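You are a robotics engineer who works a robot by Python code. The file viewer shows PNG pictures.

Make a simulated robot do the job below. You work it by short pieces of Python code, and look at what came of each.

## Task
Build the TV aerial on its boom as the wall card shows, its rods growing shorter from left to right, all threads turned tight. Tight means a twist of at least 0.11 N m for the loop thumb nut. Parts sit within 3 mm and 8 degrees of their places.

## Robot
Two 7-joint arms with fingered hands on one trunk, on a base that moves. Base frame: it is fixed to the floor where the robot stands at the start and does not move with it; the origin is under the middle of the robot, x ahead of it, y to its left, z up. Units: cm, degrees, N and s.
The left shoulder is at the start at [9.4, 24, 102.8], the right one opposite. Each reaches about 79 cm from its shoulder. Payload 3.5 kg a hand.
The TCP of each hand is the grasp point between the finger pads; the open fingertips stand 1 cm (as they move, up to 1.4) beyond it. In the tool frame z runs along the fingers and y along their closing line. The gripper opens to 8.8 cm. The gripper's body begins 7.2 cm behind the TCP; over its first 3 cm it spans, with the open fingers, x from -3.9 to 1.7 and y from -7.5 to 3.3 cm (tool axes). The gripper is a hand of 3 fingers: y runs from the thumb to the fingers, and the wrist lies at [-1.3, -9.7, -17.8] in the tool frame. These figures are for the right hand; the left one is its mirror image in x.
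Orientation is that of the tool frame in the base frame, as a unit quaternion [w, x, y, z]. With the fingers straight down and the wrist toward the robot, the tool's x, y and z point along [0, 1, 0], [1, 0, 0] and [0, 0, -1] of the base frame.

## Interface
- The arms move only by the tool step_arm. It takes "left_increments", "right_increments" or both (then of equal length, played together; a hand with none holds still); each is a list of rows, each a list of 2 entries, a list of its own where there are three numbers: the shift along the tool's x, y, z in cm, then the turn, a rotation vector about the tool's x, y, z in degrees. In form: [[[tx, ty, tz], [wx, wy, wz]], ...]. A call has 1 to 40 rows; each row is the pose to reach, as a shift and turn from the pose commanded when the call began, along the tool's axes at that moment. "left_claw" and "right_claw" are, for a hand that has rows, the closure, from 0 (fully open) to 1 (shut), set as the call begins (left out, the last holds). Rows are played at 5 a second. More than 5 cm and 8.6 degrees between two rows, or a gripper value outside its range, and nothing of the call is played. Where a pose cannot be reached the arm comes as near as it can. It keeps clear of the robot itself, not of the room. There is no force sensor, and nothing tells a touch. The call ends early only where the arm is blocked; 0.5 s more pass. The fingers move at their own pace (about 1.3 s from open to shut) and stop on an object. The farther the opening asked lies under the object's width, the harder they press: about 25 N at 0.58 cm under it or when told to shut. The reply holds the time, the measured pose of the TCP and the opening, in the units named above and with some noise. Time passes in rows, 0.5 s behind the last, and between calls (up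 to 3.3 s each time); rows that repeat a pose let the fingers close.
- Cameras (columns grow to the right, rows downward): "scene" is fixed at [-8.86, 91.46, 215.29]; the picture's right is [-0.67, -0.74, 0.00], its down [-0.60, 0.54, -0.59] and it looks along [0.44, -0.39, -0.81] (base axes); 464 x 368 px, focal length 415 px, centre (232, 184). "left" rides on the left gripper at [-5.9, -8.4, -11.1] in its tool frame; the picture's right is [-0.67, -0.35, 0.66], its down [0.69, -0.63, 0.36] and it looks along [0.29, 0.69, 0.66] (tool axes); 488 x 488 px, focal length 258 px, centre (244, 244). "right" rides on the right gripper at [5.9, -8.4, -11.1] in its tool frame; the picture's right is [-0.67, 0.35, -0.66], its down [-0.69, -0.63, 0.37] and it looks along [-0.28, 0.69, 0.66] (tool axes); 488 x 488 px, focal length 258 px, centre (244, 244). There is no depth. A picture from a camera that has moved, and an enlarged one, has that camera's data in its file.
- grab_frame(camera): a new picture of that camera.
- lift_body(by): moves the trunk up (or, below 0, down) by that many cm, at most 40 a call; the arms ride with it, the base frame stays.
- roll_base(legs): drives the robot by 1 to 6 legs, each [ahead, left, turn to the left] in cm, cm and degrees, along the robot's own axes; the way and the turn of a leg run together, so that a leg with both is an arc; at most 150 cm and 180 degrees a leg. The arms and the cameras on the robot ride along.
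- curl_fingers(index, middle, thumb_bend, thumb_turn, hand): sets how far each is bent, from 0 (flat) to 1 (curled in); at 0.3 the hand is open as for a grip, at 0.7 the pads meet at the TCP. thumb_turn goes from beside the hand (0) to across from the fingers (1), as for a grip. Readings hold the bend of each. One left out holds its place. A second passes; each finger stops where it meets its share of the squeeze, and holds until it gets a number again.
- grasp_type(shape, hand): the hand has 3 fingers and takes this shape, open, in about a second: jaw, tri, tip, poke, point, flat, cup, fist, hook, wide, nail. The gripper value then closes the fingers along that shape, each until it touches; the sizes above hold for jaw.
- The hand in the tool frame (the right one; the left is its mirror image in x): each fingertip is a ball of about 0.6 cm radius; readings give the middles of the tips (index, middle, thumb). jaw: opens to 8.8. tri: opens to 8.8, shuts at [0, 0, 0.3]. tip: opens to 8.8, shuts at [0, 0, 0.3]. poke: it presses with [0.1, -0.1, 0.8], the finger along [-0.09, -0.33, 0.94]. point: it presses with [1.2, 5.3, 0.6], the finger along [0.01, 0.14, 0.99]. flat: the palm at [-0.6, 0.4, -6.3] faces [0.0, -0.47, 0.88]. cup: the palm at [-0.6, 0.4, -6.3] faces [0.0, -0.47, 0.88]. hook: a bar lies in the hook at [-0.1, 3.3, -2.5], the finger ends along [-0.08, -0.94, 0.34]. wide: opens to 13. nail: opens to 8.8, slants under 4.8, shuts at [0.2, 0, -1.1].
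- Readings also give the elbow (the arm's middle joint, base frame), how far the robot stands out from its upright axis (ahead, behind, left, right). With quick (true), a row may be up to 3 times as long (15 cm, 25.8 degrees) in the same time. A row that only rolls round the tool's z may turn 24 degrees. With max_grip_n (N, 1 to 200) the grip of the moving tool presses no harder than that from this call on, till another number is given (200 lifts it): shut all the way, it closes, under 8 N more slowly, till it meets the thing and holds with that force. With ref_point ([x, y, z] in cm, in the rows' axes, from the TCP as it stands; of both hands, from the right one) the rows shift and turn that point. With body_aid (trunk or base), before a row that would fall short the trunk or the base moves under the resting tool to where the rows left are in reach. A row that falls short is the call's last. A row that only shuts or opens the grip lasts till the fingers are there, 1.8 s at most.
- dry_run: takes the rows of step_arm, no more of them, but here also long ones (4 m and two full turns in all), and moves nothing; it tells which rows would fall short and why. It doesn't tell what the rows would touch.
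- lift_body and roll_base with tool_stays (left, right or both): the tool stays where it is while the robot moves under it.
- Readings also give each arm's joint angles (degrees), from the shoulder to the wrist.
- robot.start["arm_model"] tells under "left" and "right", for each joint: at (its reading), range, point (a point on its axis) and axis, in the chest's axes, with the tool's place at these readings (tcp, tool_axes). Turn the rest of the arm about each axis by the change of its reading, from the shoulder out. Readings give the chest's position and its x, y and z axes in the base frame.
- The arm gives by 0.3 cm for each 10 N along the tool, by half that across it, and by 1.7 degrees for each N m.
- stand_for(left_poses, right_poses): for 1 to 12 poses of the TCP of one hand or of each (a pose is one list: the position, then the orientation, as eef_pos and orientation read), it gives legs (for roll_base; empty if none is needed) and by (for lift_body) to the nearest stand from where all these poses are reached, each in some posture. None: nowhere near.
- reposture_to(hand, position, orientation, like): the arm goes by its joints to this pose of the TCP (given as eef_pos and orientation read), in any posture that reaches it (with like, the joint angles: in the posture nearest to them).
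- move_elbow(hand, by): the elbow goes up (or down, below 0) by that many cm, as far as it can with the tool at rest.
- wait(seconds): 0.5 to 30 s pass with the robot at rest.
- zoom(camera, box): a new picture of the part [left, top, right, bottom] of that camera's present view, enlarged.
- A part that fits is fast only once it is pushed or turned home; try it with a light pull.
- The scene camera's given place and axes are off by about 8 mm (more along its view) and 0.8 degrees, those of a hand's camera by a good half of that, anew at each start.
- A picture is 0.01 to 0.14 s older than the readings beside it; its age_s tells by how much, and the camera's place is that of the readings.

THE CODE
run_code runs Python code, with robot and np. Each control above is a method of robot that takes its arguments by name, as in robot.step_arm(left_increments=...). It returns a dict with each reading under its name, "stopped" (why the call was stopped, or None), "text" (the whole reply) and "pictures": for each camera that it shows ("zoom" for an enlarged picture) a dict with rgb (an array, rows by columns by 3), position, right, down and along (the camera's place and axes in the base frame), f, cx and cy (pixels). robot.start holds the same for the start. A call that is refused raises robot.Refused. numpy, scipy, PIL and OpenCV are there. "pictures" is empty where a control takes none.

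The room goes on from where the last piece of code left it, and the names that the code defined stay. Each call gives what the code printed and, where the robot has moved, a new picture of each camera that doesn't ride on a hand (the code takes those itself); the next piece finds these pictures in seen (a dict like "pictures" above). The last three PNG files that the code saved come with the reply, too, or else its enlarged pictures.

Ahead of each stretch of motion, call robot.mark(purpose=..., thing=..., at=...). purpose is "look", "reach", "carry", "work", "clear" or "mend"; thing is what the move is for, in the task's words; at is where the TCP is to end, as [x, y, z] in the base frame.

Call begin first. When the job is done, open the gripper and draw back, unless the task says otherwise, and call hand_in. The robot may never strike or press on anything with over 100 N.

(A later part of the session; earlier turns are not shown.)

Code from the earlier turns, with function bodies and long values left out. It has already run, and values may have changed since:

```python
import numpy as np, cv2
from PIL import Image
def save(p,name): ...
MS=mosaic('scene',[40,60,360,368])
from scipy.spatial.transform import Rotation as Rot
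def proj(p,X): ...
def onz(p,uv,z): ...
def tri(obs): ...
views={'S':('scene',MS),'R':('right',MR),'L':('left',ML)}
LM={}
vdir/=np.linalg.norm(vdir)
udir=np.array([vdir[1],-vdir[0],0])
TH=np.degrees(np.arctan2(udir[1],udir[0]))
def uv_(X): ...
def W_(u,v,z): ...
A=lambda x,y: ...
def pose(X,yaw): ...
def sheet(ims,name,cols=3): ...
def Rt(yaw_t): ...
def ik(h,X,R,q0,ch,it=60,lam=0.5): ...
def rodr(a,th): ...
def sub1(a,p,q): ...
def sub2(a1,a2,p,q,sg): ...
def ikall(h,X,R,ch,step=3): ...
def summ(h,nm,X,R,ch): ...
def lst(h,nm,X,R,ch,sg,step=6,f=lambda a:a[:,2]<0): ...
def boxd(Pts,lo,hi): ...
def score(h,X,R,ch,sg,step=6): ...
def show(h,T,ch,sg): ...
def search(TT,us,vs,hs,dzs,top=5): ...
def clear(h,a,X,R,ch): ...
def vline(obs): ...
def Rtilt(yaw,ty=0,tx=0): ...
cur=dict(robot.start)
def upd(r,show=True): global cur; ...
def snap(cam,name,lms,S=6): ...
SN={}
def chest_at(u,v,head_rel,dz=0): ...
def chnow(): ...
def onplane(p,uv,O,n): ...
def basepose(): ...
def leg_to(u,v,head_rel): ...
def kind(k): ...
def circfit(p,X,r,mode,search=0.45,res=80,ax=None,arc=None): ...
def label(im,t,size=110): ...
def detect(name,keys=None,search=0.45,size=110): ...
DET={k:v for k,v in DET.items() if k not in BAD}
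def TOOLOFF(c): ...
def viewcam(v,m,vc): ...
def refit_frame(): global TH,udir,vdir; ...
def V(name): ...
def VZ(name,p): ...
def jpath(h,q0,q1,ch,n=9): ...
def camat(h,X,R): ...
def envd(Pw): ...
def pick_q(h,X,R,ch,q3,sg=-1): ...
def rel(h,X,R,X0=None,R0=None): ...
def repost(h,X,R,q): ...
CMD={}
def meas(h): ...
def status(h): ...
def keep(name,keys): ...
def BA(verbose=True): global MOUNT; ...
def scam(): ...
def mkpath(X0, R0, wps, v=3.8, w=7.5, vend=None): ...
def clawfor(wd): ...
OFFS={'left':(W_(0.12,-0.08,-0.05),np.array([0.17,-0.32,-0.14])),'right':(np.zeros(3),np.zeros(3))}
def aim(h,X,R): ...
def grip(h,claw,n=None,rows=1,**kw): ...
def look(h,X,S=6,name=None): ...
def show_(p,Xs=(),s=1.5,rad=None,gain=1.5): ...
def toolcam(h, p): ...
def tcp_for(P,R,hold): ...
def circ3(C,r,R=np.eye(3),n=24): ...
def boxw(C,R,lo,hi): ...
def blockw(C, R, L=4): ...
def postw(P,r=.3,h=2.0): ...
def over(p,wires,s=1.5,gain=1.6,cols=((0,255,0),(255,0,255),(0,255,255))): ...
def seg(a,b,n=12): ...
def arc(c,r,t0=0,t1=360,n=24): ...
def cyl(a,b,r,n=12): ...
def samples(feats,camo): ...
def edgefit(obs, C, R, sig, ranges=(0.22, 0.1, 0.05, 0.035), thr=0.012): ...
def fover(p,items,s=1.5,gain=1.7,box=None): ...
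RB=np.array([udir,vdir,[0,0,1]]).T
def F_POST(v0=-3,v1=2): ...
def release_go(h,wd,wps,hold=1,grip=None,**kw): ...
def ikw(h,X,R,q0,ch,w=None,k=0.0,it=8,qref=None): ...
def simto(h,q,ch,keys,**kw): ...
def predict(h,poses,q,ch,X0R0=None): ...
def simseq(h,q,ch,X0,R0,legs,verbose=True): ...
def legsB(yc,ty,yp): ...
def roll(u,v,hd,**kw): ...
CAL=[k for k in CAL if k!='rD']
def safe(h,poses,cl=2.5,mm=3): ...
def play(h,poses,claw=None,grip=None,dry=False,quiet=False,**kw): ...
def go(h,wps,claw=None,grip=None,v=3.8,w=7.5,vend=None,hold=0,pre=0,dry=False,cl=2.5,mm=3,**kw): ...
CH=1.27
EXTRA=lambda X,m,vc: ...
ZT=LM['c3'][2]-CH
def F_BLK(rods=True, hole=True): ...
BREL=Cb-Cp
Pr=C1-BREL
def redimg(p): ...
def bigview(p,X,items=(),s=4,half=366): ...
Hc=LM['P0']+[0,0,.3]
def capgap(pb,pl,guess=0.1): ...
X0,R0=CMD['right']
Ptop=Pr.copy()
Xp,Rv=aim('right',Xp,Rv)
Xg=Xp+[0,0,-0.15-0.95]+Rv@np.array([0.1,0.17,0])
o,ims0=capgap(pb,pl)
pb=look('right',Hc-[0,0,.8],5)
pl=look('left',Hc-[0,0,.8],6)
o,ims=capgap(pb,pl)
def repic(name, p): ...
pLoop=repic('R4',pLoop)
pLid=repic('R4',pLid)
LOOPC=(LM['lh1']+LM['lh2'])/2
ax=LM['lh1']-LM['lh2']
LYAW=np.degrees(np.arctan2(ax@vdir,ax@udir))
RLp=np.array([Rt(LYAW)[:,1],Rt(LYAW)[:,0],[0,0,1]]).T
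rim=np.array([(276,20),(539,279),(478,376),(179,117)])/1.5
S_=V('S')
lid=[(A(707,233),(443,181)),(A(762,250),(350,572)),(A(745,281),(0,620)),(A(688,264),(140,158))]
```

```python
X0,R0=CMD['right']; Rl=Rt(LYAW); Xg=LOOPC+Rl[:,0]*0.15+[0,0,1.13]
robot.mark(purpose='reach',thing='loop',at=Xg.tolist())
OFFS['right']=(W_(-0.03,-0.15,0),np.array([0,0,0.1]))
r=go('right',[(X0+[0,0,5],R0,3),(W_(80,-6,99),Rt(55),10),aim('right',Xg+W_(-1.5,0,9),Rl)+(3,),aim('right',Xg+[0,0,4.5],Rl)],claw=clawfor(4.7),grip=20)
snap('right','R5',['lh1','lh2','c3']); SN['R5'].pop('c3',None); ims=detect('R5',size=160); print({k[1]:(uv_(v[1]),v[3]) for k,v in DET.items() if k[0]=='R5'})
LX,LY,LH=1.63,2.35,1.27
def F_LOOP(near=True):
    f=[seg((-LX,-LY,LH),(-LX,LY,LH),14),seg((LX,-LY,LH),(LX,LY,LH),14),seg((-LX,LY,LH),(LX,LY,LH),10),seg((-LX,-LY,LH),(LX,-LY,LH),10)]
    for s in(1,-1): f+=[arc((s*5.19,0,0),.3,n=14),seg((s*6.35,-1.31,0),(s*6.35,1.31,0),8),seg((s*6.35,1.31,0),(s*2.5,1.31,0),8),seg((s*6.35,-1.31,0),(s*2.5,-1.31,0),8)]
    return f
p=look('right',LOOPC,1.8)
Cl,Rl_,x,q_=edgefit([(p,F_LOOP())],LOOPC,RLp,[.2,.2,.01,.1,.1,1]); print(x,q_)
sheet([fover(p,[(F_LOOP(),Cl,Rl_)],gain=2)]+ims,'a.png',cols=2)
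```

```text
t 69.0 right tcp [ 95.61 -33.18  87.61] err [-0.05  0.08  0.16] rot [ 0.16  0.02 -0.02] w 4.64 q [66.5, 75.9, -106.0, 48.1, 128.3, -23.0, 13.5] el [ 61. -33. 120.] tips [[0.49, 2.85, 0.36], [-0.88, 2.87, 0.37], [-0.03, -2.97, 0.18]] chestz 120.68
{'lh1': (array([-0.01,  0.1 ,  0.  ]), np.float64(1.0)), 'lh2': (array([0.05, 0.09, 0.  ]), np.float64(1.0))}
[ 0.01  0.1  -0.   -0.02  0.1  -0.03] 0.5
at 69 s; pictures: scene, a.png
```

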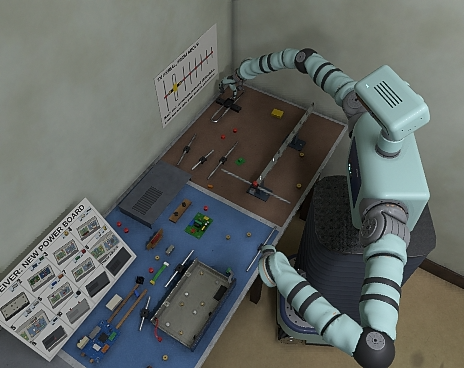

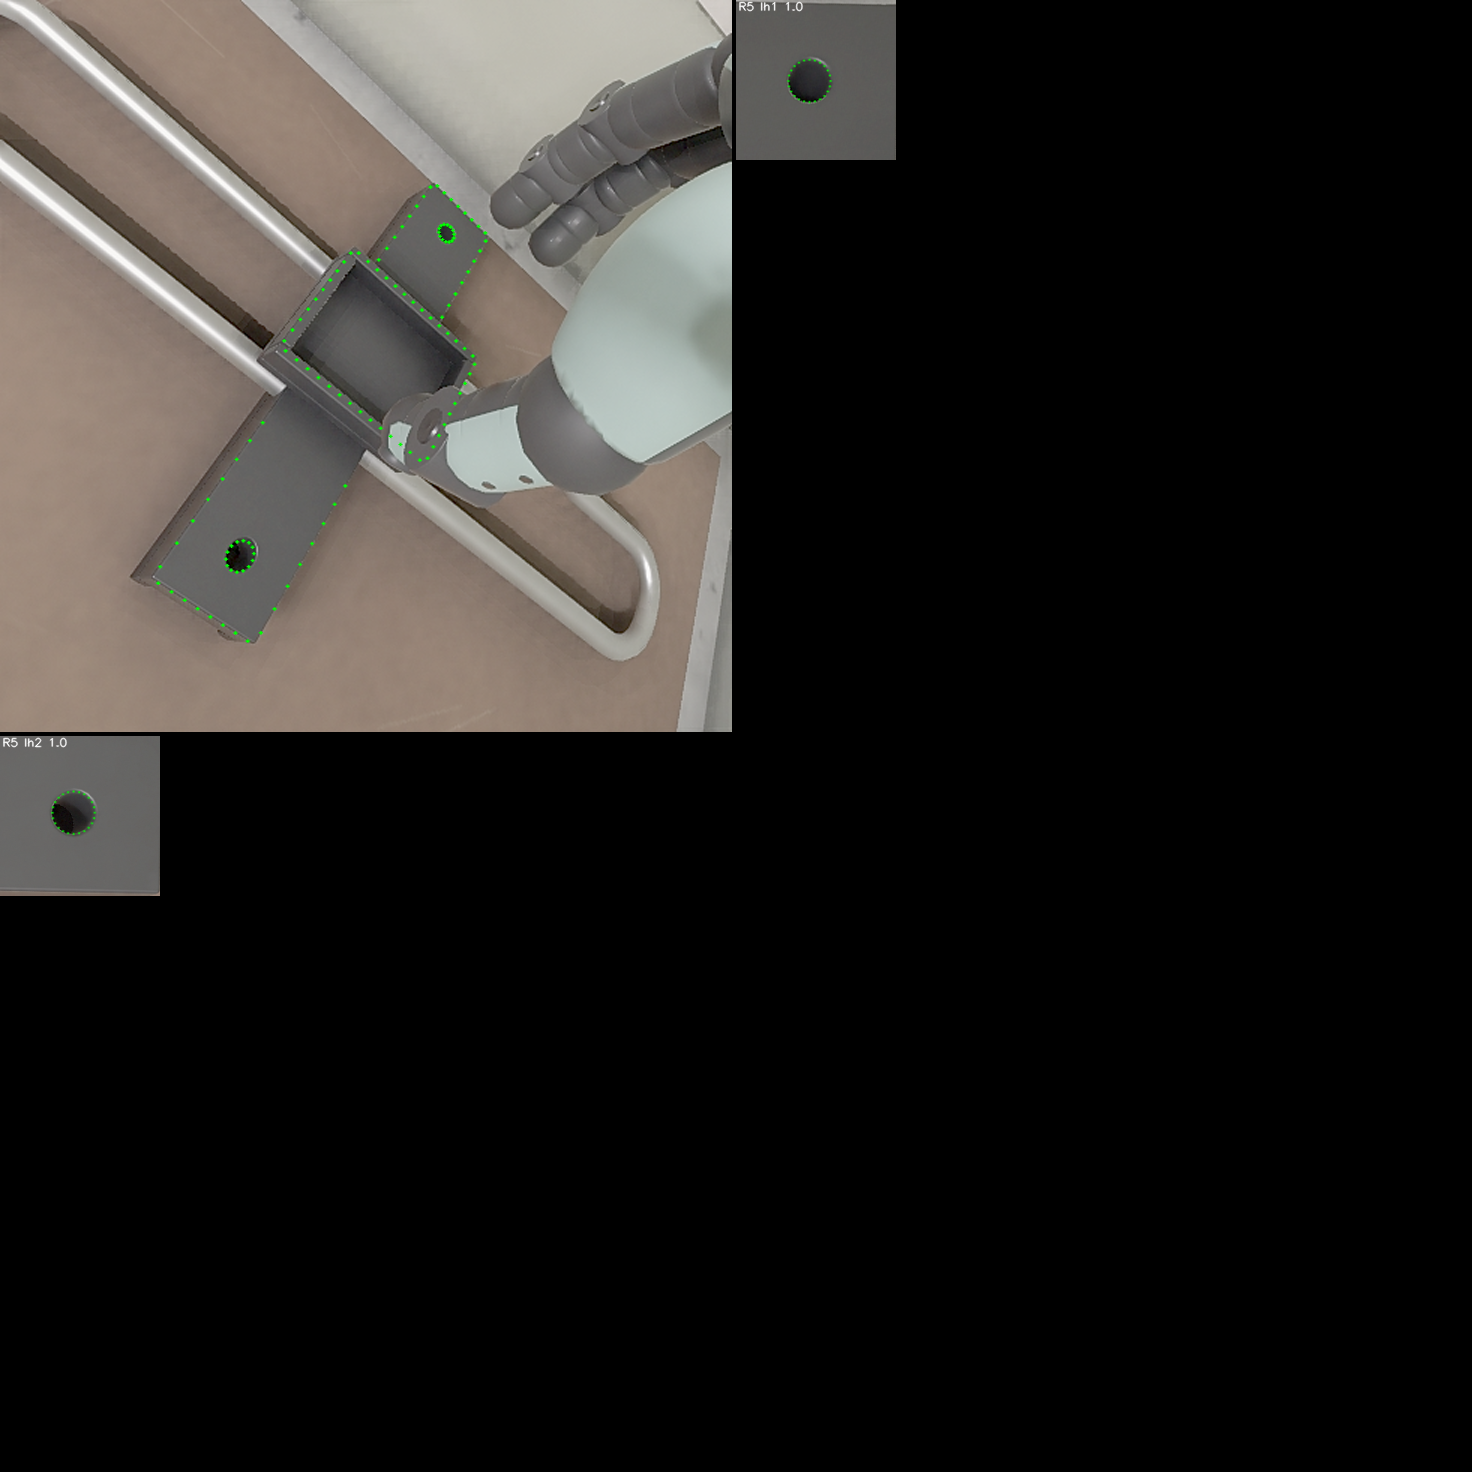

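```python
def relcmd(h,Xt,Rt_=None):
    # command that moves the measured tool pose onto Xt,Rt_
    Xm,Rm=meas(h); X0,R0=CMD[h]
    return X0+(np.asarray(Xt)-Xm),(R0 if Rt_ is None else Rt_@Rm.T@R0)
Xg=Cl+Rl[:,0]*0.15+[0,0,1.17]
r=go('right',[relcmd('right',Xg)],v=1.8)
p=look('right',LOOPC,1.5); Cl,Rl_,x,q_=edgefit([(p,F_LOOP())],Cl,Rl_,[.2,.2,.01,.1,.1,1]); print(x,q_); assert q_>0.35 and np.abs(x[:2]).max()<.2
r=grip('right',1.0,18)
p=look('right',LOOPC,1.5); Cl,Rl_,x,q_=edgefit([(p,F_LOOP())],Cl,Rl_,[.2,.2,.02,.5,.5,1]); print(x,q_)
Xm,Rm=meas('right'); HOLD=(Cl-Xm)@Rm; HROT=Rm.T@Rl_; print(HOLD)
sheet([fover(p,[(F_LOOP(),Cl,Rl_)],gain=2)],'a.png',cols=1)
```

```text
t 70.5 right tcp [ 95.7  -33.48  82.82] err [ 0.01 -0.1  -0.01] rot [ 0.16  0.02 -0.02] w 4.64 q [57.0, 68.1, -96.2, 36.5, 133.4, -23.6, 4.1] el [ 61. -32. 115.] tips [[0.49, 2.85, 0.36], [-0.88, 2.87, 0.37], [-0.03, -2.97, 0.18]] chestz 120.67
[ 0.02 -0.13 -0.   -0.02  0.06  0.15] 0.5483870967741935
t 71.6 right tcp [ 95.7  -33.47  82.82] err [ 0.01 -0.08 -0.01] rot [ 0.16  0.02 -0.02] w 3.04 q [57.0, 68.1, -96.3, 36.5, 133.4, -23.5, 4.1] el [ 61. -32. 115.] tips [[0.49, 2.07, 0.4], [-0.9, 2.14, 0.27], [0.02, -2.22, 0.21]] chestz 120.67
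[-0.18  0.06  0.01  0.21  0.41  0.48] 0.5080645161290323
[-0.06 -0.22  0.99]
at 72 s; pictures: scene, a.png
```

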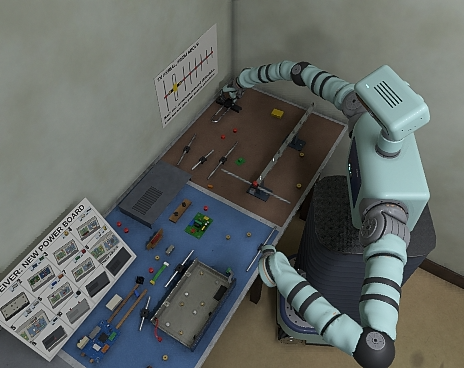

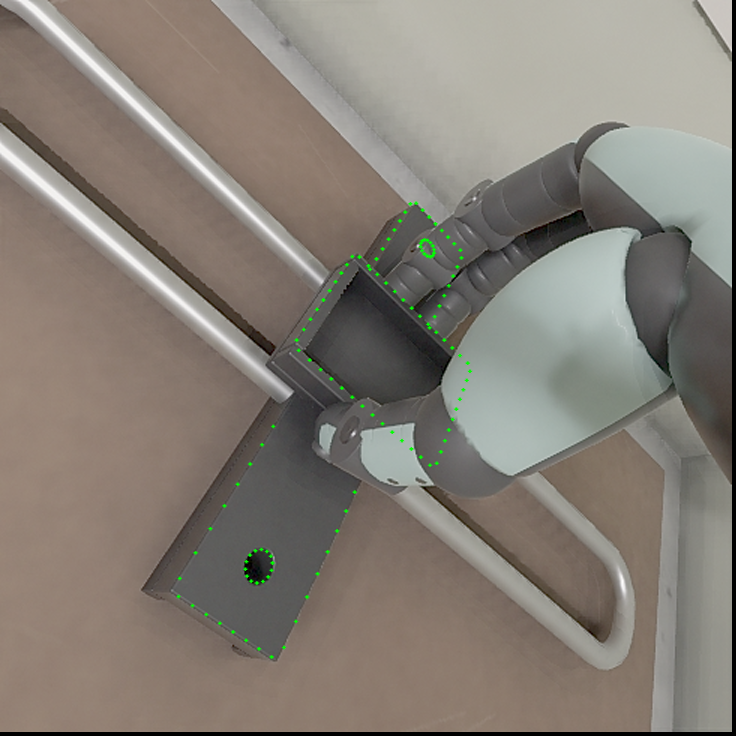

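```python
SMID=(LM['S1']+LM['S2'])/2; print(uv_(LM['S1']),uv_(LM['S2']),uv_(LM['P0']))
Rtar=np.array([vdir,-udir,[0,0,1]]).T          # loop x along +v
Rp=Rtar@HROT.T; Xt=tcp_for(SMID+[0,0,1.54+0.7],Rp,HOLD); X0,R0=CMD['right']
wps=[(X0+W_(-0.5,0,4),R0,2),(X0+W_(-8,5,12),Rt(8),6),(W_(73,-6,98),Rt(65),8),aim('right',Xt+[0,0,2.5],Rp)+(2,),aim('right',Xt,Rp)]
print(go('right',wps,dry=True,v=3.2,w=6.5))
poses=mkpath(X0,R0,wps,3.2,6.5); E=np.array([[uv_(X+R@(HOLD+HROT@np.array([0,s*13.8,-1.54]))) for s in(1,-1)] for X,R in poses]); print(E.reshape(len(E),-1).round(0)[::2])
o=predict('right',poses+[(poses[-1][0]-[0,0,3.5],poses[-1][1])],cur['right_joint angles'],chnow()); print(o[::3,:7].round(0))
```

```text
[58.92  2.39 91.42] [58.92 -7.99 91.42] [58.91  6.68 91.23]
(20, 'pred q [99, 87, -123, 135, 74, -19, 16] m8 cl7.5 dq12 el[ 59. -35. 130.]', 'every row is in reach')
[[ 95. -20.  82.  95. -47.  82.]
 [ 92. -18.  87.  93. -45.  87.]
 [ 86. -15.  91.  90. -42.  91.]
 [ 80. -11.  93.  89. -37.  93.]
 [ 74.  -7.  94.  89. -31.  94.]
 [ 68.  -4.  94.  88. -24.  94.]
 [ 63.  -2.  95.  86. -16.  95.]
 [ 56.  -1.  95.  82. -10.  95.]
 [ 50.  -2.  95.  77.  -6.  95.]
 [ 45.  -3.  93.  73.  -3.  93.]]
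[[  61.   71. -101.   42.  130.  -22.   10.]
 [  88.   87. -128.   75.  101.  -16.   39.]
 [ 100.   97. -130.   96.   86.  -21.   43.]
 [ 104.   97. -129.  107.   89.  -21.   28.]
 [ 105.   94. -126.  115.   97.  -22.   12.]
 [ 106.   92. -125.  126.   96.  -22.    4.]
 [ 102.   89. -124.  136.   79.  -20.   12.]]
at 72 s; pictures: scene
```

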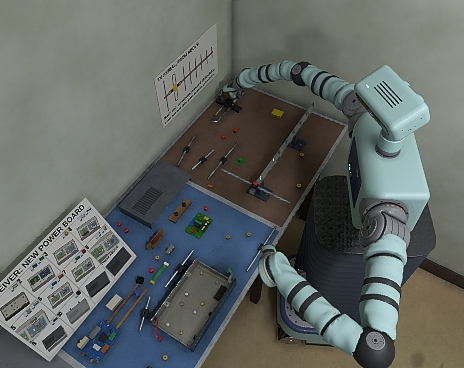

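```python
robot.mark(purpose='carry',thing='loop',at=(Xt-[0,0,3.3]).tolist())
r=go('right',wps,v=3.2,w=6.5)
Xm,Rm=meas('right'); Cl,Rl_=Xm+Rm@HOLD,Rm@HROT
pb=look('right',Cl-[0,0,.8]-vdir*1.5,1.6); pl=look('left',Cl-[0,0,1.5],4.2); ps=look('scene',Cl,6)
FS=[cyl((0,s*5.19,-.3),(0,s*5.19,-2.1),.25,8) for s in(1,-1)]
sheet([fover(p,[(F_LOOP(),Cl,Rl_),(FS,SMID,RB)],gain=2) for p in(pb,pl)],'a.png',cols=2); save(ps,'b.png')
```

```text
t 76.6 right tcp [58.77 -2.62 94.55] err [-0.12 -0.18 -0.11] rot [-0.18  0.17  0.07] w 2.9 q [91.4, 90.1, -114.0, 135.9, 77.6, -22.1, 12.4] el [ 57. -36. 129.] tips [[0.51, 1.98, 0.25], [-0.9, 2.14, 0.27], [0.02, -2.22, 0.21]] chestz 120.7
at 77 s; pictures: scene, a.png, b.png
```

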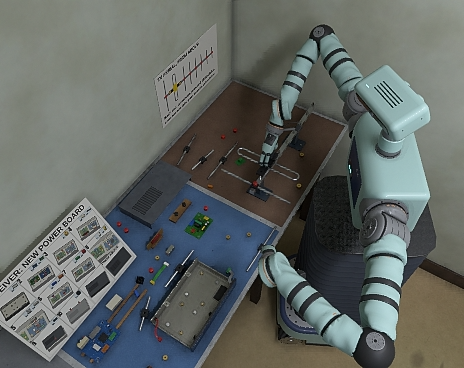

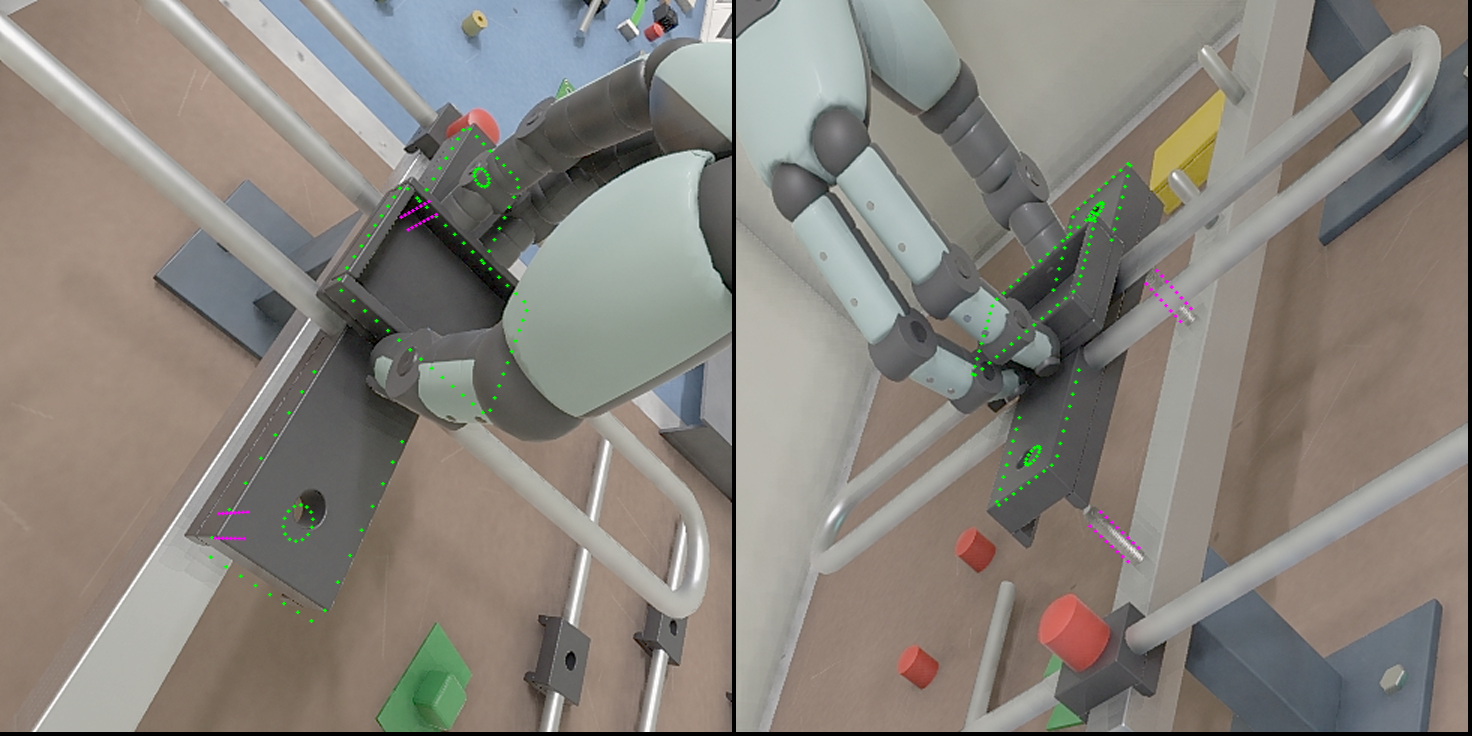

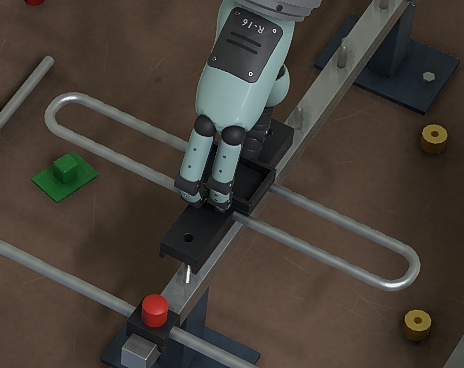

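```python
keep('R5',['lh1','lh2'])
for k in('lh1','lh2','c3'):
    if k in CAL: CAL.remove(k)
LM['cP0']=LM['P0']+[0,0,0.3]
snap('right','R6',['rC','rB','n3','P1','c4','c1','cP0','rF','c5']); snap('left','L6',['c1','c2','bolt1','bolt2','nutA','nutB','n4','rE','cP0','rC'])
SN['S2']={'cP0':robot.zoom(camera='scene',box=[float(v) for v in np.r_[proj(scam(),LM['cP0'])-[38,30],proj(scam(),LM['cP0'])+[39,31]]])['pictures']['zoom']}; views['S2']=('scene',MS)
sheet(detect('R6',search=.35)+detect('L6',search=.35)+detect('S2'),'a.png',cols=10)
print({k:(uv_(v[1])[:2].round(2).tolist(),round(v[3],2)) for k,v in DET.items() if k[0] in('R6','L6','S2')})
```

```text
{('R6', 'rC'): ([-0.11, 0.07], np.float64(1.0)), ('R6', 'rB'): ([-0.14, 0.05], np.float64(1.0)), ('R6', 'n3'): ([-0.05, -0.05], np.float64(1.0)), ('R6', 'c4'): ([0.06, 0.25], np.float64(0.85)), ('R6', 'cP0'): ([-0.02, 0.01], np.float64(0.67)), ('R6', 'rF'): ([-0.11, -0.15], np.float64(1.0)), ('R6', 'c5'): ([-0.16, -0.2], np.float64(0.82)), ('L6', 'c1'): ([-0.12, 0.09], np.float64(0.82)), ('L6', 'c2'): ([-0.11, 0.12], np.float64(0.83)), ('L6', 'bolt1'): ([-0.03, 0.02], np.float64(0.99)), ('L6', 'bolt2'): ([-0.02, 0.05], np.float64(0.88)), ('L6', 'nutA'): ([-0.04, 0.11], np.float64(1.0)), ('L6', 'nutB'): ([-0.03, 0.05], np.float64(1.0)), ('L6', 'n4'): ([-0.02, -0.03], np.float64(1.0)), ('L6', 'rE'): ([-0.01, -0.03], np.float64(1.0)), ('L6', 'cP0'): ([-0.02, -0.02], np.float64(0.83)), ('L6', 'rC'): ([-0.07, 0.03], np.float64(0.85)), ('S2', 'cP0'): ([0.0, -0.01], np.float64(0.96))}
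at 77 s; pictures: a.png
```

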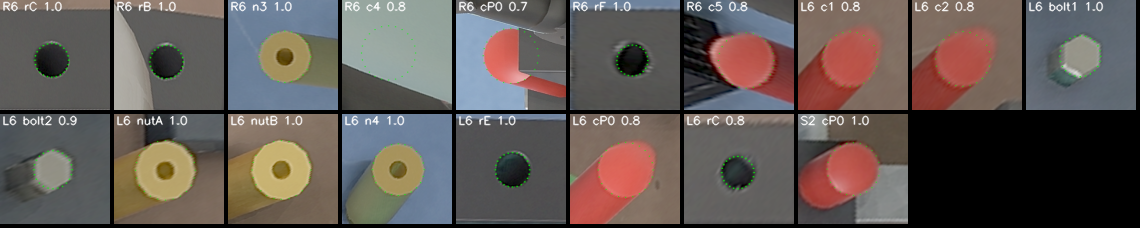

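```python
DET.pop(('R6','c4'))
sd=BA(verbose=['R6','L6','R5']); SMID=(LM['S1']+LM['S2'])/2; print(uv_(LM['cP0']),uv_(LM['P0']),uv_(SMID))
pb2,pl2=repic('R6',pb),repic('L6',pl); ps2=dict(ps); ps2.update({k:scam()[k] for k in('position','right','down','along')})
FB=lambda: [seg((-.82,-12,0),(-.82,8,0),30),seg((.82,-12,0),(.82,-7,0),10)]
def F_LOOP2():
    f=F_LOOP()
    return f
Cl2,Rl2,x,q_=edgefit([(pb2,F_LOOP()),(pl2,F_LOOP()),(ps2,F_LOOP())],Cl+vdir*.1,Rl_,[.3,.3,.3,3,3,3],ranges=(.3,.2,.1,.05,.035)); print(x,q_)
for s,k in((1,'S1'),(-1,'S2')): print(k,uv_(Cl2+Rl2@np.array([s*5.19,0,-1.0])-LM[k]))
print(np.degrees(Rot.from_matrix(Rtar.T@Rl2).as_rotvec()))
sheet([fover(p,[(F_LOOP(),Cl2,Rl2),(FS,SMID,RB)],gain=2) for p in(pb2,pl2)],'a.png',cols=2); Image.fromarray(bigview(ps2,Cl2,[(F_LOOP(),Cl2,Rl2),(FS,SMID,RB)],s=4,half=400)).save('b.png')
```

```text
scene [ 0.01  0.04 -0.75  0.36 -0.15 -0.46] +- [0.13 0.1  0.15 0.03 0.04 0.05]
left [-0.21  0.16  0.09  0.15 -0.31 -0.04] +- [0.06 0.05 0.06 0.06 0.06 0.06]
right [ 0.41  0.21 -0.12  0.12  0.33 -0.26] +- [0.06 0.04 0.05 0.06 0.06 0.06]
R5 2 rms/sig 0.12 worst lh1 [ 0.12 -0.14] [ 0.05  0.02 -0.05  0.01  0.01 -0.01]
R6 6 rms/sig 0.27 worst rF [0.38 0.35] [-0.01 -0.   -0.06 -0.04  0.06  0.  ]
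L6 10 rms/sig 0.37 worst bolt2 [0.56 0.71] [-0.    0.05 -0.04  0.04 -0.01 -0.01]
[58.91  6.67 91.55] [58.91  6.67 91.23] [58.91 -2.81 91.43]
[ 0.16 -0.1   0.15  0.02 -0.22 -0.71] 0.4381720430107527
S1 [0.08 0.21 1.32]
S2 [-0.05  0.21  1.25]
[ 0.19 -0.4  -0.68]
at 77 s; pictures: a.png, b.png
```

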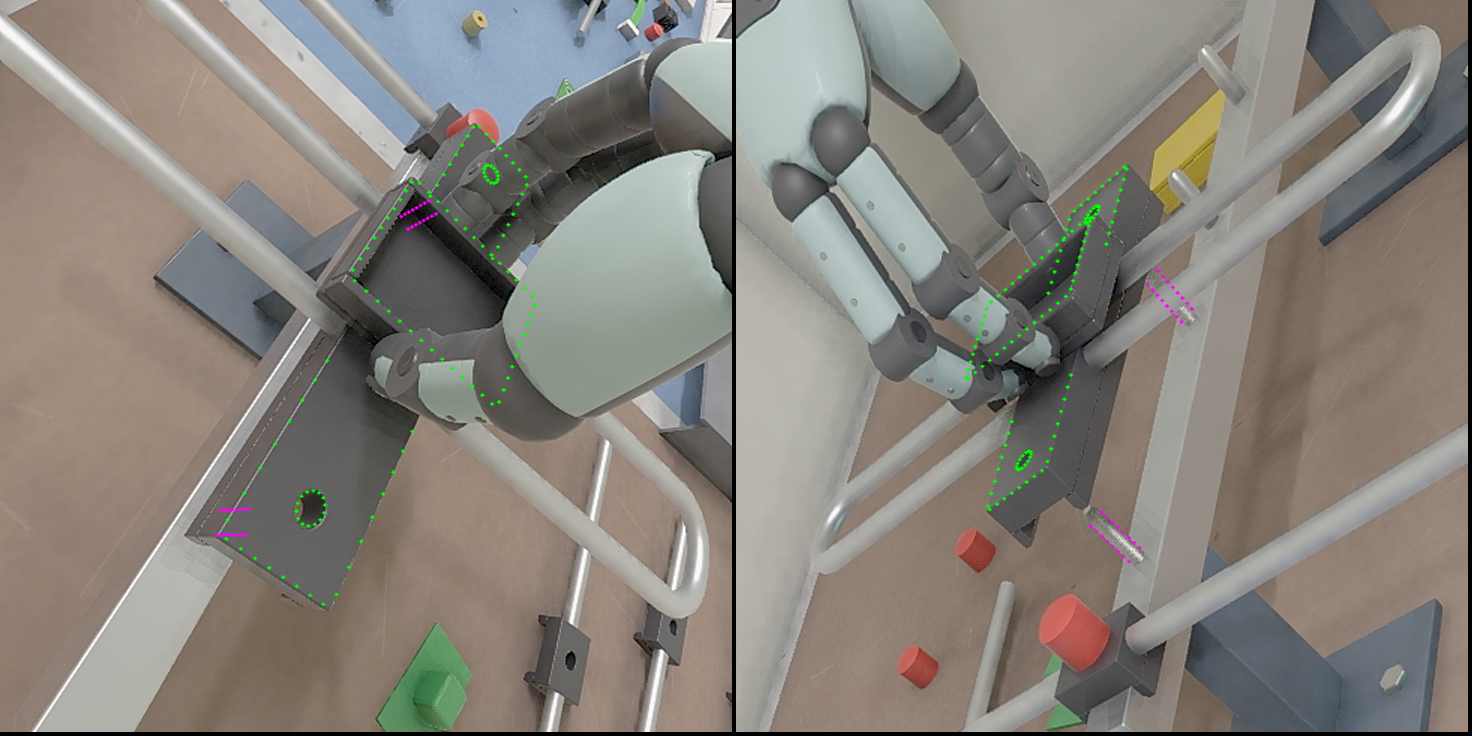

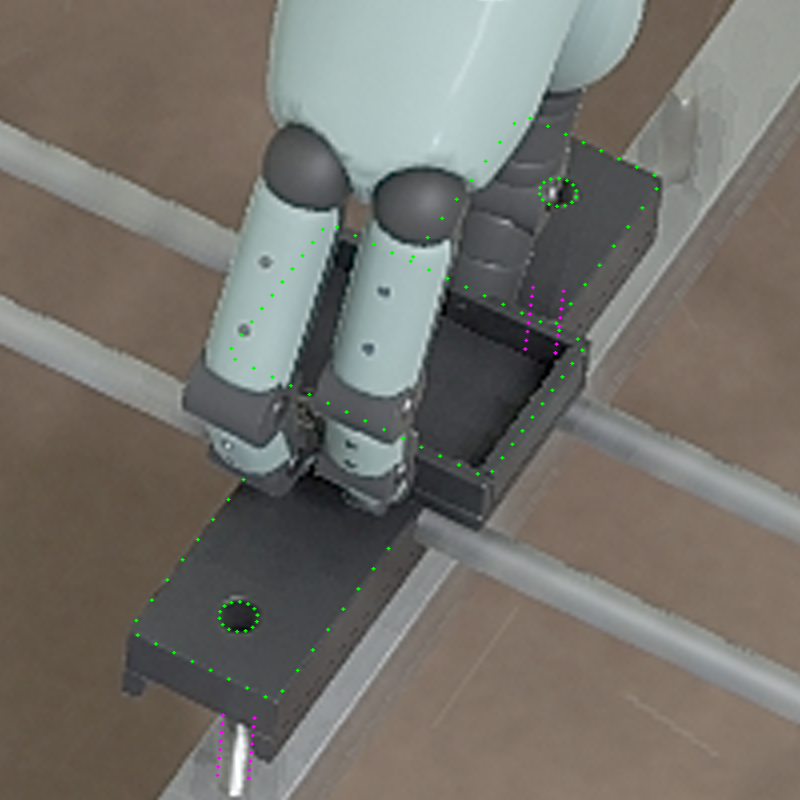

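```python
def tubes(tx,tz,r=.4): return [cyl((a*tx,b*3.2,tz),(a*tx,b*11,tz),r,10) for a in(1,-1) for b in(1,-1)]
pL5=views['R4'][1]; 
best=[]
for tx in(1.5,1.55,1.6,1.65):
    for tz in(-.4,-.5,-.6):
        o=edgefit([(repic('R4',pLoop),tubes(tx,tz)),(V('S'),tubes(tx,tz))],(LM['lh1']+LM['lh2'])/2,RLp,[.001]*3+[.01]*3,ranges=(.05,.035)); best.append((round(o[3],2),tx,tz))
print(sorted(best)[-4:]); _,TX,TZ=max(best)
inner=[seg((-LX+.22,-LY+.22,LH),(-LX+.22,LY-.22,LH),14),seg((LX-.22,-LY+.22,LH),(LX-.22,LY-.22,LH),14),seg((-LX+.22,LY-.22,LH),(LX-.22,LY-.22,LH),10),seg((-LX+.22,-LY+.22,LH),(LX-.22,-LY+.22,LH),10)]
FL=F_LOOP()+tubes(TX,TZ)+inner
res_=[]
for roll_ in(-6,-3,0,3,6):
    o=edgefit([(pb2,FL),(pl2,FL),(ps2,FL)],Cl2,Rl2@Rot.from_euler('x',roll_,degrees=True).as_matrix(),[.3,.3,.3,3,3,3],ranges=(.2,.1,.05,.035)); res_.append(o); print(roll_,o[2],round(o[3],2))
Cl3,Rl3,_,_=max(res_,key=lambda o:o[3])
for s,k in((1,'S1'),(-1,'S2')): print(k,uv_(Cl3+Rl3@np.array([s*5.19,0,-1.0])-LM[k]))
print(np.degrees(Rot.from_matrix(Rtar.T@Rl3).as_rotvec()))
sheet([fover(p,[(FL,Cl3,Rl3),(FS,SMID,RB)],gain=2) for p in(pb2,pl2)],'a.png',cols=2)
```

```text
[(np.float64(0.16), 1.55, -0.4), (np.float64(0.21), 1.65, -0.5), (np.float64(0.26), 1.5, -0.5), (np.float64(0.29), 1.6, -0.6)]
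-6 [ 0.   -0.07 -0.07  3.72 -0.7   0.9 ] 0.28
-3 [-0.02  0.    0.    2.51 -0.05  0.12] 0.38
0 [-0.02  0.    0.   -0.48 -0.05  0.12] 0.39
3 [-0.02  0.    0.   -3.48 -0.05  0.12] 0.39
6 [-0.01 -0.01 -0.1  -0.26  0.42 -0.04] 0.25
S1 [0.08 0.2  1.33]
S2 [-0.04  0.2   1.25]
[-0.29 -0.45 -0.56]
at 77 s; pictures: a.png
```

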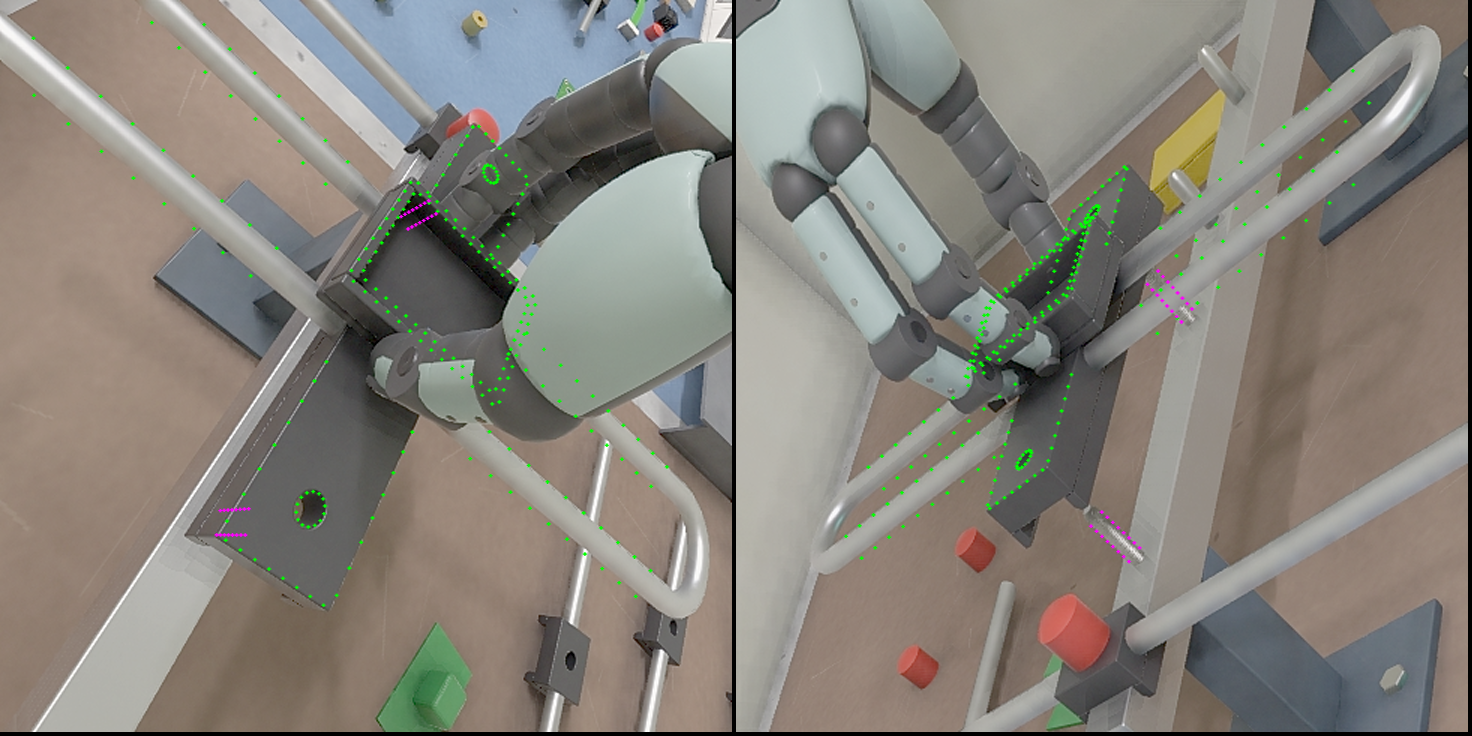

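```python
pL=repic('R4',pLoop); C0=(LM['lh1']+LM['lh2'])/2
def rimf(lx,ly,lh): return [seg((-lx,-ly,lh),(-lx,ly,lh),14),seg((lx,-ly,lh),(lx,ly,lh),14),seg((-lx,ly,lh),(lx,ly,lh),10),seg((-lx,-ly,lh),(lx,-ly,lh),10)]
best=[(round(edgefit([(pL,rimf(lx,2.35,lh)+rimf(lx-.22,2.13,lh)),(V('S'),rimf(lx,2.35,lh)+rimf(lx-.22,2.13,lh))],C0,RLp,[.001]*3+[.01]*3,ranges=(.05,))[3],2),lx,lh) for lx in(1.63,1.68,1.73) for lh in(1.12,1.17,1.22,1.27)]; print(sorted(best)[-3:]); _,LX,LH=max(best)
best=[(round(edgefit([(pL,tubes(tx,tz,r_)),(V('S'),tubes(tx,tz,r_))],C0,RLp,[.001]*3+[.01]*3,ranges=(.05,))[3],2),tx,tz,r_) for tx in(1.54,1.58,1.62) for tz in(-.45,-.5,-.55) for r_ in(.3,.325,.35)]; print(sorted(best)[-3:]); _,TX,TZ,TR=max(best)
FL=F_LOOP()+tubes(TX,TZ,TR)+rimf(LX-.22,2.13,LH)
res_=[]
for roll_ in(-3,-1.5,0,1.5,3):
    o=edgefit([(pb2,FL),(pl2,FL),(ps2,FL)],Cl3,Rl3@Rot.from_euler('x',roll_,degrees=True).as_matrix(),[.3,.3,.3,3,3,3],ranges=(.2,.1,.05,.035)); res_.append(o); print(roll_,o[2],round(o[3],2))
Cl3,Rl3,_,_=max(res_,key=lambda o:o[3])
for s,k in((1,'S1'),(-1,'S2')): print(k,uv_(Cl3+Rl3@np.array([s*5.19,0,-1.0])-LM[k]))
print(np.degrees(Rot.from_matrix(Rtar.T@Rl3).as_rotvec()))
sheet([fover(p,[(FL,Cl3,Rl3),(FS,SMID,RB)],gain=2) for p in(pb2,pl2)],'a.png',cols=2)
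```

```text
[(np.float64(0.35), 1.63, 1.27), (np.float64(0.4), 1.73, 1.22), (np.float64(0.44), 1.73, 1.17)]
[(np.float64(0.38), 1.58, -0.5, 0.35), (np.float64(0.49), 1.62, -0.45, 0.325), (np.float64(0.52), 1.58, -0.45, 0.325)]
-3 [-0.   -0.03 -0.04  3.11  0.27  0.07] 0.45
-1.5 [-0.   -0.03 -0.04  1.62  0.25  0.07] 0.43
0 [-0.   -0.03 -0.04  0.12  0.26  0.06] 0.44
1.5 [-0.   -0.04 -0.04 -1.4   0.28  0.06] 0.45
3 [-0.   -0.04 -0.04 -2.89  0.31  0.05] 0.44
S1 [0.1  0.19 1.26]
S2 [0.   0.19 1.23]
[-0.19 -0.17 -0.5 ]
at 77 s; pictures: a.png
```

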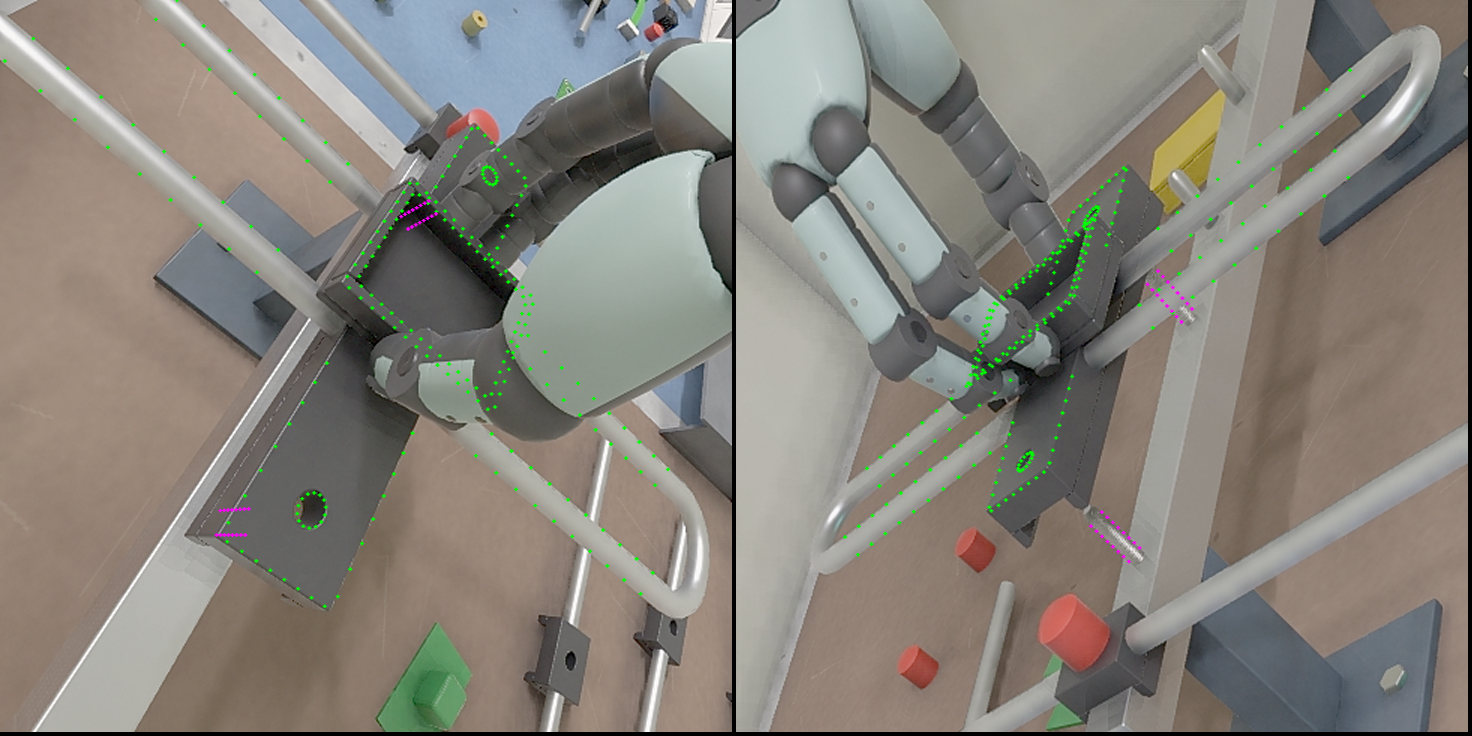

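```python
def corrcmd(h,Cobj,Robj,Ctar,Rtar_):
    # rigid move of the command that takes the object from its seen pose to the target
    X0,R0=CMD[h]; G_=Rtar_@Robj.T; Xm,_=meas(h)
    return X0+(Ctar+G_@(Xm-Cobj)-Xm),G_@R0
Ct=SMID.copy(); Ct[2]=Cl3[2]; Xa,Ra=corrcmd('right',Cl3,Rl3,Ct,Rtar)
r=play('right',[(Xa-[0,0,z],Ra) for z in(.4,.9,1.3,1.6,1.85)])
pb=look('right',LM['S2']+[0,0,.4],4); pl=look('left',LM['S1']-[0,0,.4],6)
Cl4,Rl4,x,q_=edgefit([(look('right',Ct-[0,0,2.5]-vdir*1.5,1.6),FL),(look('scene',Ct,6),FL)],Ct-[0,0,1.85],Rtar,[.3,.3,.3,3,3,3]); print(x,q_)
sheet([show_(pb,gain=2),show_(pl,gain=2)],'a.png',cols=2)
```

```text
t 77.9 right tcp [58.71 -2.88 92.78] err [-0.13 -0.21 -0.03] rot [-0.36  0.09  0.23] w 2.9 q [87.5, 88.5, -113.3, 134.4, 72.5, -20.3, 13.9] el [ 58. -36. 128.] tips [[0.51, 1.98, 0.25], [-0.9, 2.14, 0.27], [0.02, -2.22, 0.21]] chestz 120.7
[-0.03 -0.01  0.02 -0.08 -0.    0.01] 0.4365079365079365
at 78 s; pictures: scene, a.png
```

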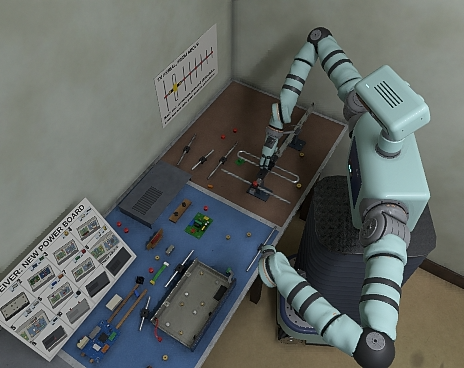

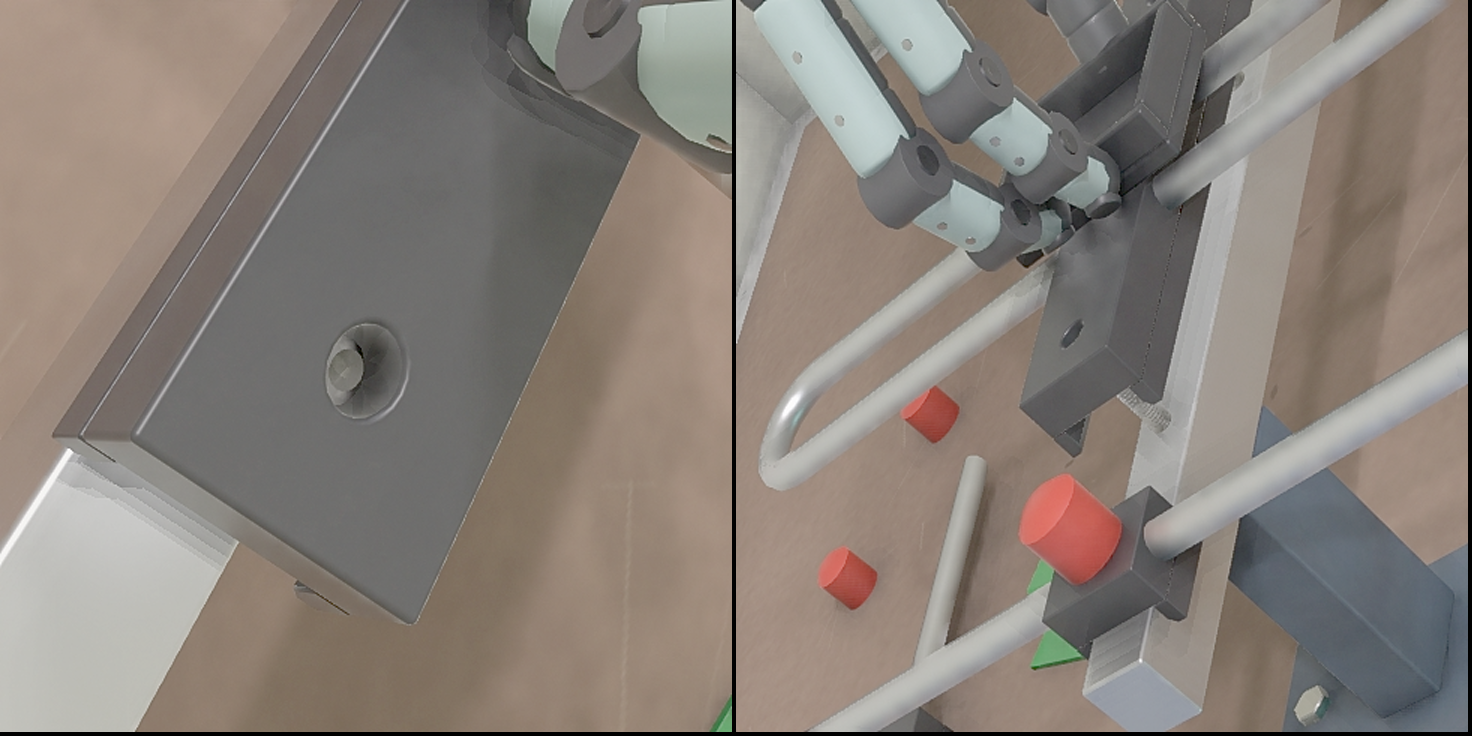

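```python
ZSEAT=LM['P0'][2]-0.98; dz=ZSEAT-Cl4[2]-0.03; print(dz); X0,R0=CMD['right']
r=play('right',[(X0+[0,0,dz*s],R0) for s in(.35,.7,.9,1)])
pb=look('right',SMID-[0,0,1]-vdir*1.5,1.6); ps=look('scene',SMID,6); pl=look('left',SMID-[0,0,1],5)
Cl5,Rl5,x,q_=edgefit([(pb,FL),(ps,FL),(pl,FL)],np.r_[SMID[:2],ZSEAT],Rtar,[.3,.3,.3,3,3,3]); print(x,q_)
sheet([show_(pb,gain=2,s=1.3),show_(pl,gain=2,s=1.3)],'a.png',cols=2)
BOARD=W_(73.6,-7.25,81.5); LID=W_(73.3,-40.55,81.5)
print(robot.stand_for(right_poses=[pose(LM['nutB'],TH-10),pose(LM['nutA'],TH),pose(LM['S1'],TH+120),pose(LM['S1'],TH-10),pose(BOARD,TH+73),pose(LID,TH-6)])['text'])
```

```text
-1.6200515374351443
t 78.9 right tcp [58.84 -2.84 91.27] err [ 0.01 -0.17  0.08] rot [-0.46 -0.04  0.23] w 2.9 q [83.1, 86.8, -111.4, 133.0, 66.6, -19.4, 17.4] el [ 59. -36. 126.] tips [[0.51, 1.98, 0.25], [-0.9, 2.14, 0.27], [0.02, -2.22, 0.21]] chestz 120.7
[-0.08 -0.   -0.11  0.11  0.15 -0.1 ] 0.43915343915343913
legs: []
by: 0.0
at 79 s; pictures: scene, a.png
```

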